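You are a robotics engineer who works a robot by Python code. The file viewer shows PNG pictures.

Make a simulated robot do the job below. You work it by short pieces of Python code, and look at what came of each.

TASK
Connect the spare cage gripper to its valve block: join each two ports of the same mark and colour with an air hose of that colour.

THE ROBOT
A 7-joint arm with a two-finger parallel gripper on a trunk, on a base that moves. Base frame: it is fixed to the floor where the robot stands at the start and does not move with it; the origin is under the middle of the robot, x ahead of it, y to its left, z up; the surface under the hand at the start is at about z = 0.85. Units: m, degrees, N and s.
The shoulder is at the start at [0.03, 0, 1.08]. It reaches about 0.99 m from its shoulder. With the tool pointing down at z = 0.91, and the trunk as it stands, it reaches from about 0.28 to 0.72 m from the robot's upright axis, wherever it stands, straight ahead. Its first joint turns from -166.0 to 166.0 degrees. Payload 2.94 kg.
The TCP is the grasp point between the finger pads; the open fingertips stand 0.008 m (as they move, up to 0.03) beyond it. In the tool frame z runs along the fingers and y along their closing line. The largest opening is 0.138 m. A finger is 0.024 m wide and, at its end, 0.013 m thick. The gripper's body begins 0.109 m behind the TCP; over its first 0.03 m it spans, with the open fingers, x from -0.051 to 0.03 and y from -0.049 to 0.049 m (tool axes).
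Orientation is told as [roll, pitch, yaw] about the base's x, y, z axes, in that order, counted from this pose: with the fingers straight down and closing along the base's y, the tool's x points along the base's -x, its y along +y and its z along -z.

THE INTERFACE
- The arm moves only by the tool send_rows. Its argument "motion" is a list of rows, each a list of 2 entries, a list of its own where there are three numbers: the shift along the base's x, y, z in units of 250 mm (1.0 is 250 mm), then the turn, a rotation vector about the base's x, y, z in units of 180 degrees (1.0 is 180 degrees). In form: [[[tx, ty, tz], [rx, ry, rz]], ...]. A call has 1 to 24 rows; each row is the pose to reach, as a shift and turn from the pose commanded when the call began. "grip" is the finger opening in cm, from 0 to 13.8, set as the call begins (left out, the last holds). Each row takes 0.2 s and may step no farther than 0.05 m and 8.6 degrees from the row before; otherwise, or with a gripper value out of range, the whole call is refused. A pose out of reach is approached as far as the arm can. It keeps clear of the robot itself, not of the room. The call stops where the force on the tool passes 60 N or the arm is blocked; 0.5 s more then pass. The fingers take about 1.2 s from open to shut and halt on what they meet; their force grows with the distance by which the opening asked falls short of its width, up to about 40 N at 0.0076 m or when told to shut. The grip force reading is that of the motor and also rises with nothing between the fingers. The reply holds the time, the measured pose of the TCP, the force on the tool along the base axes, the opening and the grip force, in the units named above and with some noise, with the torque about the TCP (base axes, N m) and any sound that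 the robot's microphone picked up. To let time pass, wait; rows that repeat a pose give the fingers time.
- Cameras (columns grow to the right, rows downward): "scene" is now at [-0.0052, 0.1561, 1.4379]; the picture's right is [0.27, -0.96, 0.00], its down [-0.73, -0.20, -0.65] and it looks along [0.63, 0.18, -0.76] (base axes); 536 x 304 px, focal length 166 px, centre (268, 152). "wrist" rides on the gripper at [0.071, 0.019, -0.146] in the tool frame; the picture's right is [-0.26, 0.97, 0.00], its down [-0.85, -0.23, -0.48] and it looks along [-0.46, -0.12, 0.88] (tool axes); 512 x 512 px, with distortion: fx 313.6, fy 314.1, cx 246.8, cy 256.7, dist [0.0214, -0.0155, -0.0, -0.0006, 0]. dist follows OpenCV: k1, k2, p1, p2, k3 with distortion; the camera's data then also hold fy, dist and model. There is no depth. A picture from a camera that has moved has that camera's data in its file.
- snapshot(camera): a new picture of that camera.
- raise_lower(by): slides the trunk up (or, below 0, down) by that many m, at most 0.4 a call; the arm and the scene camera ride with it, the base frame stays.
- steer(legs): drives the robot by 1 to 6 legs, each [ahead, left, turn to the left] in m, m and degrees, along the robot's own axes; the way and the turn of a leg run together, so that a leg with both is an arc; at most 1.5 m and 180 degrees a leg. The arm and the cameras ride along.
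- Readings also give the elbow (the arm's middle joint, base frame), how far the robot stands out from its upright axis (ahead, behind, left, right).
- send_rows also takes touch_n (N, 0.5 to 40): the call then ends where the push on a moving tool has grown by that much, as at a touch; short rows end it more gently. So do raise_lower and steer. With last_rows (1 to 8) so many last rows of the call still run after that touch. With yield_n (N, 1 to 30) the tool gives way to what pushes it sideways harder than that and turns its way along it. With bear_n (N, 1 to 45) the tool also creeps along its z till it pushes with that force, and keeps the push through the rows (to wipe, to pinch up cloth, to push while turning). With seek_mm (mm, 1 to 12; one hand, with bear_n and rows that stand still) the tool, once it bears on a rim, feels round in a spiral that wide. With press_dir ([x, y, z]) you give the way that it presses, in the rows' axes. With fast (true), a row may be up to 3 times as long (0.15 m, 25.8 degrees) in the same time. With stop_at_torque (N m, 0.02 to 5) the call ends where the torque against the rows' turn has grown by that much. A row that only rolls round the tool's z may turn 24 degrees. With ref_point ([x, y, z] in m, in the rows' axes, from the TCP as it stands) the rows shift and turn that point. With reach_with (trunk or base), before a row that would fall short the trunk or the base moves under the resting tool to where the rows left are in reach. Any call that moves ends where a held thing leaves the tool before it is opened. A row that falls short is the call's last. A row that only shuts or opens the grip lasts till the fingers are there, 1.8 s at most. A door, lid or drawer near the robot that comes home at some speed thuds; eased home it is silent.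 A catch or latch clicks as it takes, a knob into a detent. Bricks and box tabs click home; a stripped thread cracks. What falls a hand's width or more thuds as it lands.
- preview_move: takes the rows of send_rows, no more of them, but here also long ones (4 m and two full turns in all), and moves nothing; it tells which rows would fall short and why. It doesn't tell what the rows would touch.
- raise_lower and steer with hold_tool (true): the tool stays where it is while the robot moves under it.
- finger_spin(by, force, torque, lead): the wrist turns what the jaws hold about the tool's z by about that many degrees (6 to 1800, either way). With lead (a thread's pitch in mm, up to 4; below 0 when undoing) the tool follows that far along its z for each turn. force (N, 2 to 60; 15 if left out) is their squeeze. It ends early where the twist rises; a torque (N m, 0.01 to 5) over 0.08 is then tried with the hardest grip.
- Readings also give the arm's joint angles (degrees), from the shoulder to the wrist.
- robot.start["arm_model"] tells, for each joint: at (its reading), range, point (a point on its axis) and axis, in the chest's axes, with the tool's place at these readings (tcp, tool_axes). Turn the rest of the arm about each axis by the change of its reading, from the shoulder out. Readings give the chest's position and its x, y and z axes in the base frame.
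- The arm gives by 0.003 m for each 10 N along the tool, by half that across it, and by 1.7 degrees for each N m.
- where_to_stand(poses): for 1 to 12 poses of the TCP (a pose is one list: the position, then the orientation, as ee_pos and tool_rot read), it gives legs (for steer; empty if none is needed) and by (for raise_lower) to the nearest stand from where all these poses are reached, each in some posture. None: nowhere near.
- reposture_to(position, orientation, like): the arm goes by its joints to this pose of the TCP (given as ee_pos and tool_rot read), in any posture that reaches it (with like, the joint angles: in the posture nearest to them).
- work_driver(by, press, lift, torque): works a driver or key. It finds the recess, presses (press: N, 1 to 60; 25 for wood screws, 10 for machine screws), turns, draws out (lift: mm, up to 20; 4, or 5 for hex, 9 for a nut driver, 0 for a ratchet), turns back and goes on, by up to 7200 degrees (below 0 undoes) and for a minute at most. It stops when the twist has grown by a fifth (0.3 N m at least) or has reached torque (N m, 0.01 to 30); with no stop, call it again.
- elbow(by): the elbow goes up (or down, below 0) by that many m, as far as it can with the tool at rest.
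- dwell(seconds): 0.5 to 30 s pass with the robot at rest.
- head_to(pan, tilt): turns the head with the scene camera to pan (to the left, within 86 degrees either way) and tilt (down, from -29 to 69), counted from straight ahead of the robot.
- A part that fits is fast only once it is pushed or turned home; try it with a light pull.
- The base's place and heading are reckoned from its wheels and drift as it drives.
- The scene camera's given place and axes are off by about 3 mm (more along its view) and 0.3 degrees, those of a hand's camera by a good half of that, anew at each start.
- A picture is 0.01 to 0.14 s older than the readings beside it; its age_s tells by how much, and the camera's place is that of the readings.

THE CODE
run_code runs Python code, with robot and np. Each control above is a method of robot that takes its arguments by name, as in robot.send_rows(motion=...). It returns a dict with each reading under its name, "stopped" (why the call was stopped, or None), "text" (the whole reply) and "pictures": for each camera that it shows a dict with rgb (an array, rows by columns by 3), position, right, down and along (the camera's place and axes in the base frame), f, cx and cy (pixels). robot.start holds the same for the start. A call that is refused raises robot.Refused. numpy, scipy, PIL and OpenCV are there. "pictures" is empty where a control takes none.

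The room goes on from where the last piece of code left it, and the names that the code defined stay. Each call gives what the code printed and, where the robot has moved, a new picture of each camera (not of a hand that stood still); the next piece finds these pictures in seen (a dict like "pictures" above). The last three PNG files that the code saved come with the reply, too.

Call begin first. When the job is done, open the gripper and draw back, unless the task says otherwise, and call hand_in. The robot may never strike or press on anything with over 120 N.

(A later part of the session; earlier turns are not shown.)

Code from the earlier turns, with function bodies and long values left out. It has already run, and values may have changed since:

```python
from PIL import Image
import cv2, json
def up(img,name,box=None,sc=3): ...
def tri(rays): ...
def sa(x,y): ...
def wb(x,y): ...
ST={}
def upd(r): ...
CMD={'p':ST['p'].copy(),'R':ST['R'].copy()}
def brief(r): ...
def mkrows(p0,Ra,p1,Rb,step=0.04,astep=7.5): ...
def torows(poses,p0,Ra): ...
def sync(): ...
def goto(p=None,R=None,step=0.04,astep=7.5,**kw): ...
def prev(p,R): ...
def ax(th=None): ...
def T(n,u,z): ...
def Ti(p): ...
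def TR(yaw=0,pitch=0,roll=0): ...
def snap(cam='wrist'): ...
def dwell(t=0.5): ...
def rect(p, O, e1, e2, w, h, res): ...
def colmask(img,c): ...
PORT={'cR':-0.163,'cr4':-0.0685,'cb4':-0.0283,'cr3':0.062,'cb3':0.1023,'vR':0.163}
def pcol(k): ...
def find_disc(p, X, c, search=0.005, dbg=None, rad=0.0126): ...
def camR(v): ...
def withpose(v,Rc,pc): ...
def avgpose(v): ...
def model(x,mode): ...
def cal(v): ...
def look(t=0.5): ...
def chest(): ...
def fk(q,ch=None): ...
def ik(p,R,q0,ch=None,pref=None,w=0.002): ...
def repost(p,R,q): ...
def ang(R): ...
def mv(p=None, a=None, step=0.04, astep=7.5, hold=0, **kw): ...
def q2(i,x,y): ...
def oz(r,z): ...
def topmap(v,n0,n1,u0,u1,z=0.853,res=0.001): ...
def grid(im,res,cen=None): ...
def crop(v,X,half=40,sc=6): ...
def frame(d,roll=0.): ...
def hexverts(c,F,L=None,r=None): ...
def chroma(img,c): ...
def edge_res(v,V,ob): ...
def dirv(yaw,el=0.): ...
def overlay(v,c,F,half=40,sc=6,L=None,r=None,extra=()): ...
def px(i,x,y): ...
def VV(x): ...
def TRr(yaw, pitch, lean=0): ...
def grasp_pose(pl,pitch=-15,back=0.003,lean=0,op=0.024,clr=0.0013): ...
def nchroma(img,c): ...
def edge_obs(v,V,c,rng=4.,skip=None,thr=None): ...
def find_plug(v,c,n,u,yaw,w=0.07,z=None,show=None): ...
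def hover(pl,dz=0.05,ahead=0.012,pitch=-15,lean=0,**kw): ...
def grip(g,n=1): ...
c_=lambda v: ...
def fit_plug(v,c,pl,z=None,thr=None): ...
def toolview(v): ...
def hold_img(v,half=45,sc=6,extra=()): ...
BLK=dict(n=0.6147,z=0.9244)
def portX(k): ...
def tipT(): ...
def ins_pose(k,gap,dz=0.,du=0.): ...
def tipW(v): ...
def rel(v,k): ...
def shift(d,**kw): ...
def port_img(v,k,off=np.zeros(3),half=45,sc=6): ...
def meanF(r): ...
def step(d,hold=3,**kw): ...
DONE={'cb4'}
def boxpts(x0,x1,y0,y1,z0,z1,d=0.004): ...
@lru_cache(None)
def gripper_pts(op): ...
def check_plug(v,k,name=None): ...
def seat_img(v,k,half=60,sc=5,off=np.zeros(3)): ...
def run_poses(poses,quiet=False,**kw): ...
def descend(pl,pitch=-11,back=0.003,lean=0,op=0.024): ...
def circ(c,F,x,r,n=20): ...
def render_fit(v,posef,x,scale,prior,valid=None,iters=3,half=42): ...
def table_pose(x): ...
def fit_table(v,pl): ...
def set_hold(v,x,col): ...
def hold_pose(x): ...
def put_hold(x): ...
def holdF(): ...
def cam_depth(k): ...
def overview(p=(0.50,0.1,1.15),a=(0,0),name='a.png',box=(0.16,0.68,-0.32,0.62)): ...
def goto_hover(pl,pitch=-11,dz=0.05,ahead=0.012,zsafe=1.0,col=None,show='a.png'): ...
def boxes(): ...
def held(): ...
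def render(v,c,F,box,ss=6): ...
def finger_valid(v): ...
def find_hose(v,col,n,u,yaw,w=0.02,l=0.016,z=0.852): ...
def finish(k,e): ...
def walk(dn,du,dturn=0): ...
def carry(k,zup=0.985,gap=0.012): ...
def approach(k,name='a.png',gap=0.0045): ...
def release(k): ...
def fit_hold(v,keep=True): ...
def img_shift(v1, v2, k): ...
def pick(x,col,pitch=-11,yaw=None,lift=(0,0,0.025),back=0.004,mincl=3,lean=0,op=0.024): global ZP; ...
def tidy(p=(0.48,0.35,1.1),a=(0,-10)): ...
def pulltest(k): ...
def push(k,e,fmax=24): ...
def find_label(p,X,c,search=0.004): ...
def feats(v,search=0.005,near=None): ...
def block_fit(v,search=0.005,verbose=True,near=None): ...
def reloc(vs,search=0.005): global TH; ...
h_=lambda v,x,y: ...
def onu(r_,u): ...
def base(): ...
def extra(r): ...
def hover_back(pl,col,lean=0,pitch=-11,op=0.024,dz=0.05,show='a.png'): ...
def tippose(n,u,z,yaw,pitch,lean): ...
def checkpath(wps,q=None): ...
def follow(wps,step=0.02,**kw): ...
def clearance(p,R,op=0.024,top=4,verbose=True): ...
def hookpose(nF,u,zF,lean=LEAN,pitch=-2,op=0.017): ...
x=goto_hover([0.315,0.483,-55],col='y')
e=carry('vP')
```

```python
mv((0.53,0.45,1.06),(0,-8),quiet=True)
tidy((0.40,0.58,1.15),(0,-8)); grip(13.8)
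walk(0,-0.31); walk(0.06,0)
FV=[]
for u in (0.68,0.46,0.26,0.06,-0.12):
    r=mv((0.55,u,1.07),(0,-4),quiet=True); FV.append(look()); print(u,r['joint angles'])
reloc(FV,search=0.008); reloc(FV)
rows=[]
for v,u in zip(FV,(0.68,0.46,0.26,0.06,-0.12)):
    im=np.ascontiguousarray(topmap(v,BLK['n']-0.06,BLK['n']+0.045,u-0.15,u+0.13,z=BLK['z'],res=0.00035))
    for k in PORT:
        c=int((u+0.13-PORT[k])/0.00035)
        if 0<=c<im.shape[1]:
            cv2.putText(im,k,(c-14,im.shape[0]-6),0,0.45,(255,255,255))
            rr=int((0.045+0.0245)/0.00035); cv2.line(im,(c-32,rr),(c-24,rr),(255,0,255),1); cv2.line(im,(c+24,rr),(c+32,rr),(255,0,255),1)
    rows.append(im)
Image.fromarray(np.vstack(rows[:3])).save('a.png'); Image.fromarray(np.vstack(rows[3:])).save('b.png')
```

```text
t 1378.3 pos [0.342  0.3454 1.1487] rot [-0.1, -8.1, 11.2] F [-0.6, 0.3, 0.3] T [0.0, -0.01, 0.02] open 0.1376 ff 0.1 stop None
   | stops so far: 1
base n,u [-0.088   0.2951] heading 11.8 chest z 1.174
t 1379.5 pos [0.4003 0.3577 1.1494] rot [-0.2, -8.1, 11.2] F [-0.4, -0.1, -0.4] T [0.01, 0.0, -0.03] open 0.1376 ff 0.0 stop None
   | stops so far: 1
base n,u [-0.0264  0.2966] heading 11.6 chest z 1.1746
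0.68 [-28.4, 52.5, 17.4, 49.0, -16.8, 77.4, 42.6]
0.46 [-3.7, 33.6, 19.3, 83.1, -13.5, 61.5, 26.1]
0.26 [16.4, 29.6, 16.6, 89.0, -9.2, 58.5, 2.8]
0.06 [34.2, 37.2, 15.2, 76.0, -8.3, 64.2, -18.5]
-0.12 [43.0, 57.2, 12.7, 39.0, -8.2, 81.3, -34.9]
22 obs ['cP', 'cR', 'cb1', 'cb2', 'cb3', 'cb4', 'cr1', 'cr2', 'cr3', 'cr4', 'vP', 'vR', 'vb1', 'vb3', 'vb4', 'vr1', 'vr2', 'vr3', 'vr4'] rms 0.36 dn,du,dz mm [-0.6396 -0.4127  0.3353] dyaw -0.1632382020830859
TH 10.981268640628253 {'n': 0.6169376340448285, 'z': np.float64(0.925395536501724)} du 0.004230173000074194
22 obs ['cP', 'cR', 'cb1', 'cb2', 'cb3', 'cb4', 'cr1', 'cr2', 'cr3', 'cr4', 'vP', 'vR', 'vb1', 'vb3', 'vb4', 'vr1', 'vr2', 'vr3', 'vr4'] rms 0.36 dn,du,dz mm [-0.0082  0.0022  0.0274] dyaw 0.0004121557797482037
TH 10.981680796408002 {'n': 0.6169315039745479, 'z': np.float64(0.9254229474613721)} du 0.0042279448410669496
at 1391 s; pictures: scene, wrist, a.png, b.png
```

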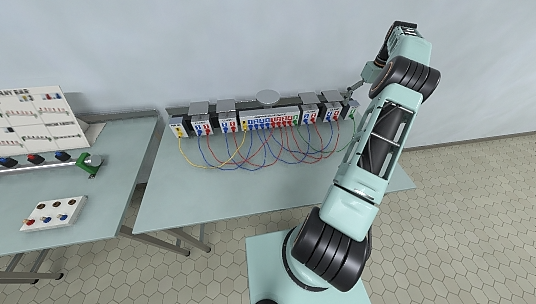

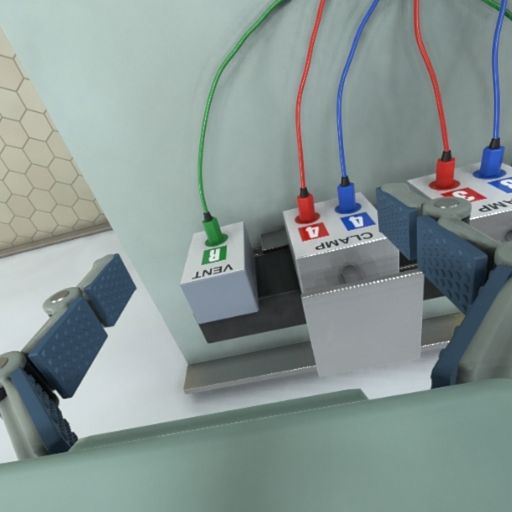

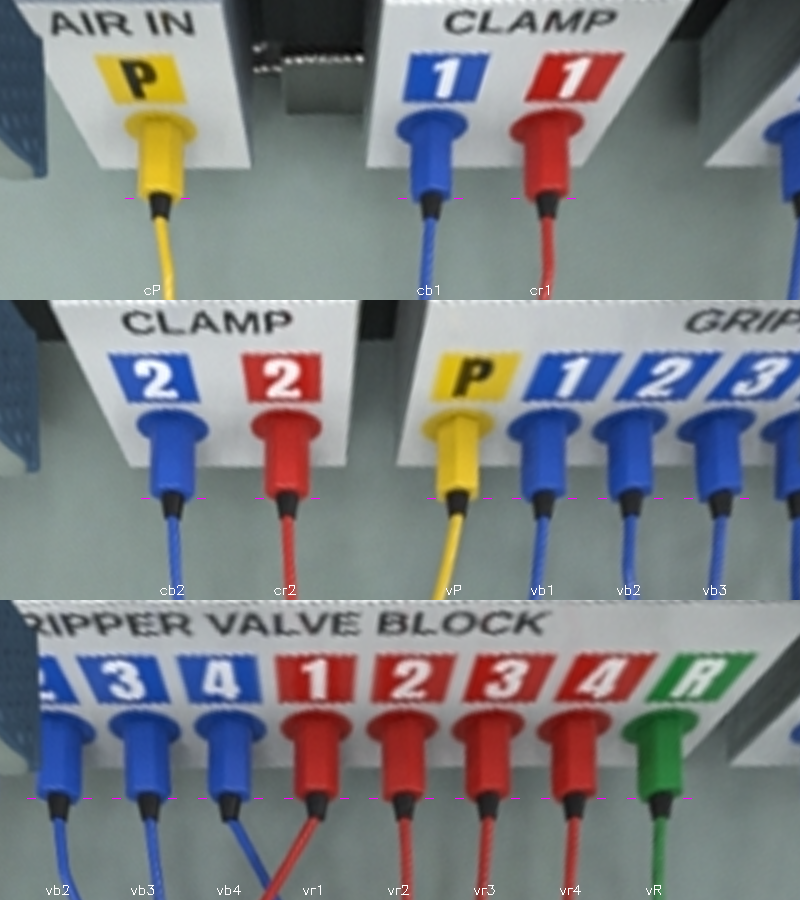

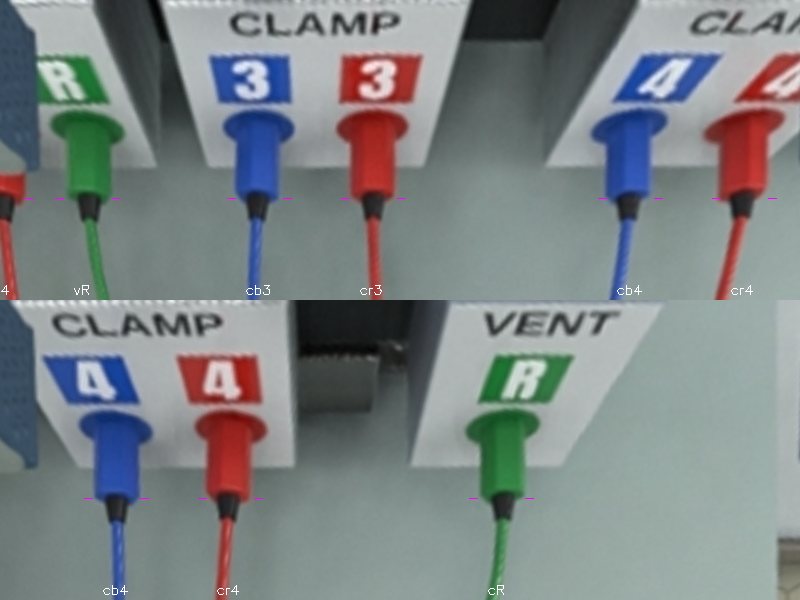

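```python
v1=overview((0.50,0.06,1.16),(0,0),name='a.png',box=(0.33,0.70,-0.26,0.42))
v2=overview((0.50,0.52,1.16),(0,0),name='b.png',box=(0.33,0.70,0.16,0.84))
tidy((0.38,0.25,1.2),(0,-5))
walk(-0.10,0)
r=dwell(2); print(r['opening'],meanF(r),Ti(CMD['p']))
s=snap('scene'); up(s['rgb'],'c.png',(130,70,430,240),4)
```

```text
q [36.2, 28.8, 15.9, 74.8, -8.0, 77.2, -19.8] elbow [0.1312, 0.2143, 1.4773]
q [-6.8, 29.7, 26.0, 75.3, -13.2, 78.0, 33.3] elbow [0.1377, 0.3686, 1.4698]
t 1399.7 pos [0.2271 0.2985 1.1997] rot [0.1, -5.0, 11.1] F [-0.7, -0.7, 0.5] T [0.0, 0.0, 0.0] open 0.1376 ff 0.0 stop None
   | stops so far: 1
base n,u [-0.1292  0.2957] heading 11.3 chest z 1.1747
0.1376 [-0.1918  0.2715 -0.03  ] [0.2798 0.2498 1.1997]
at 1402 s; pictures: scene, wrist, a.png, b.png, c.png
```

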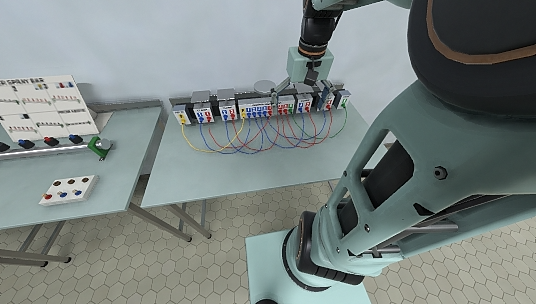

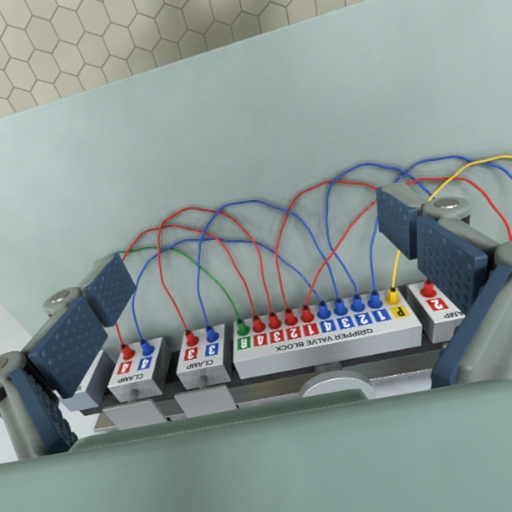

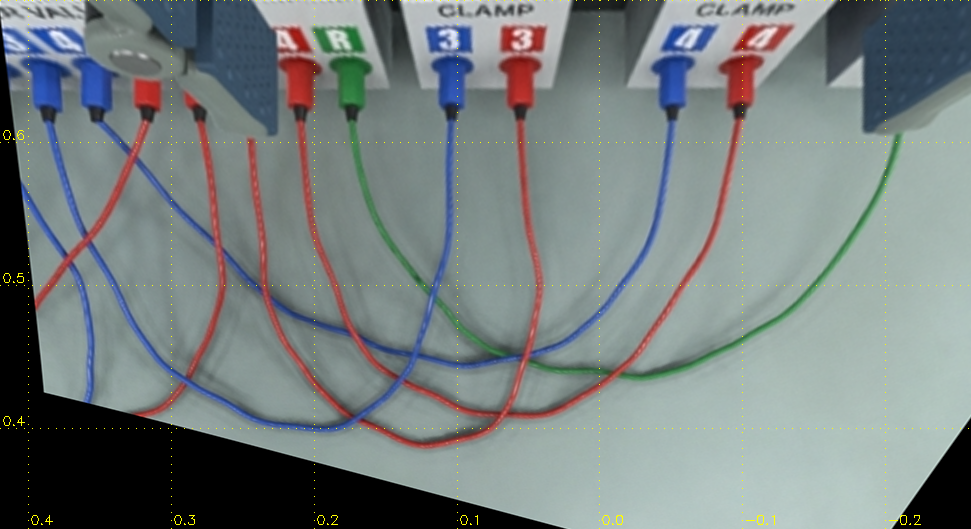

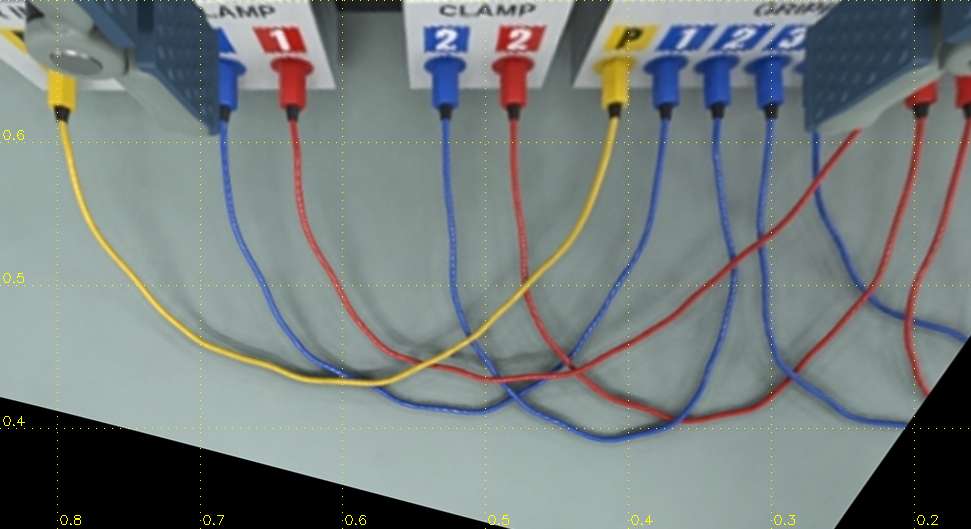

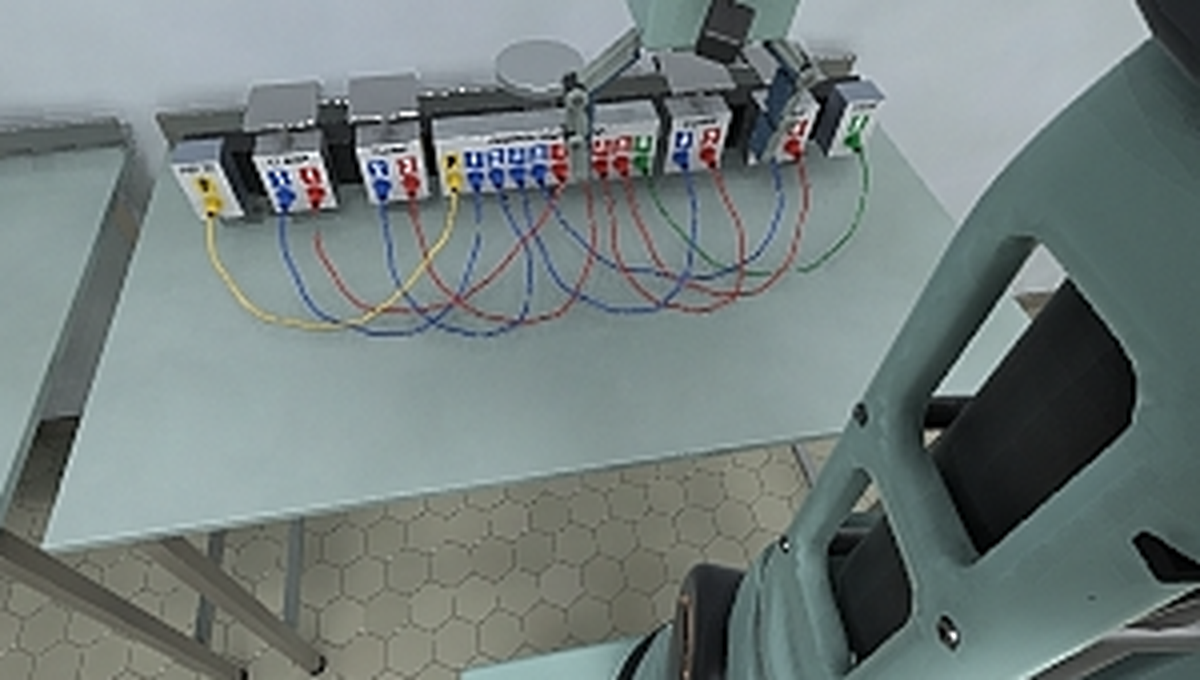

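Request:
hand_in()

```text
Handed in.
```

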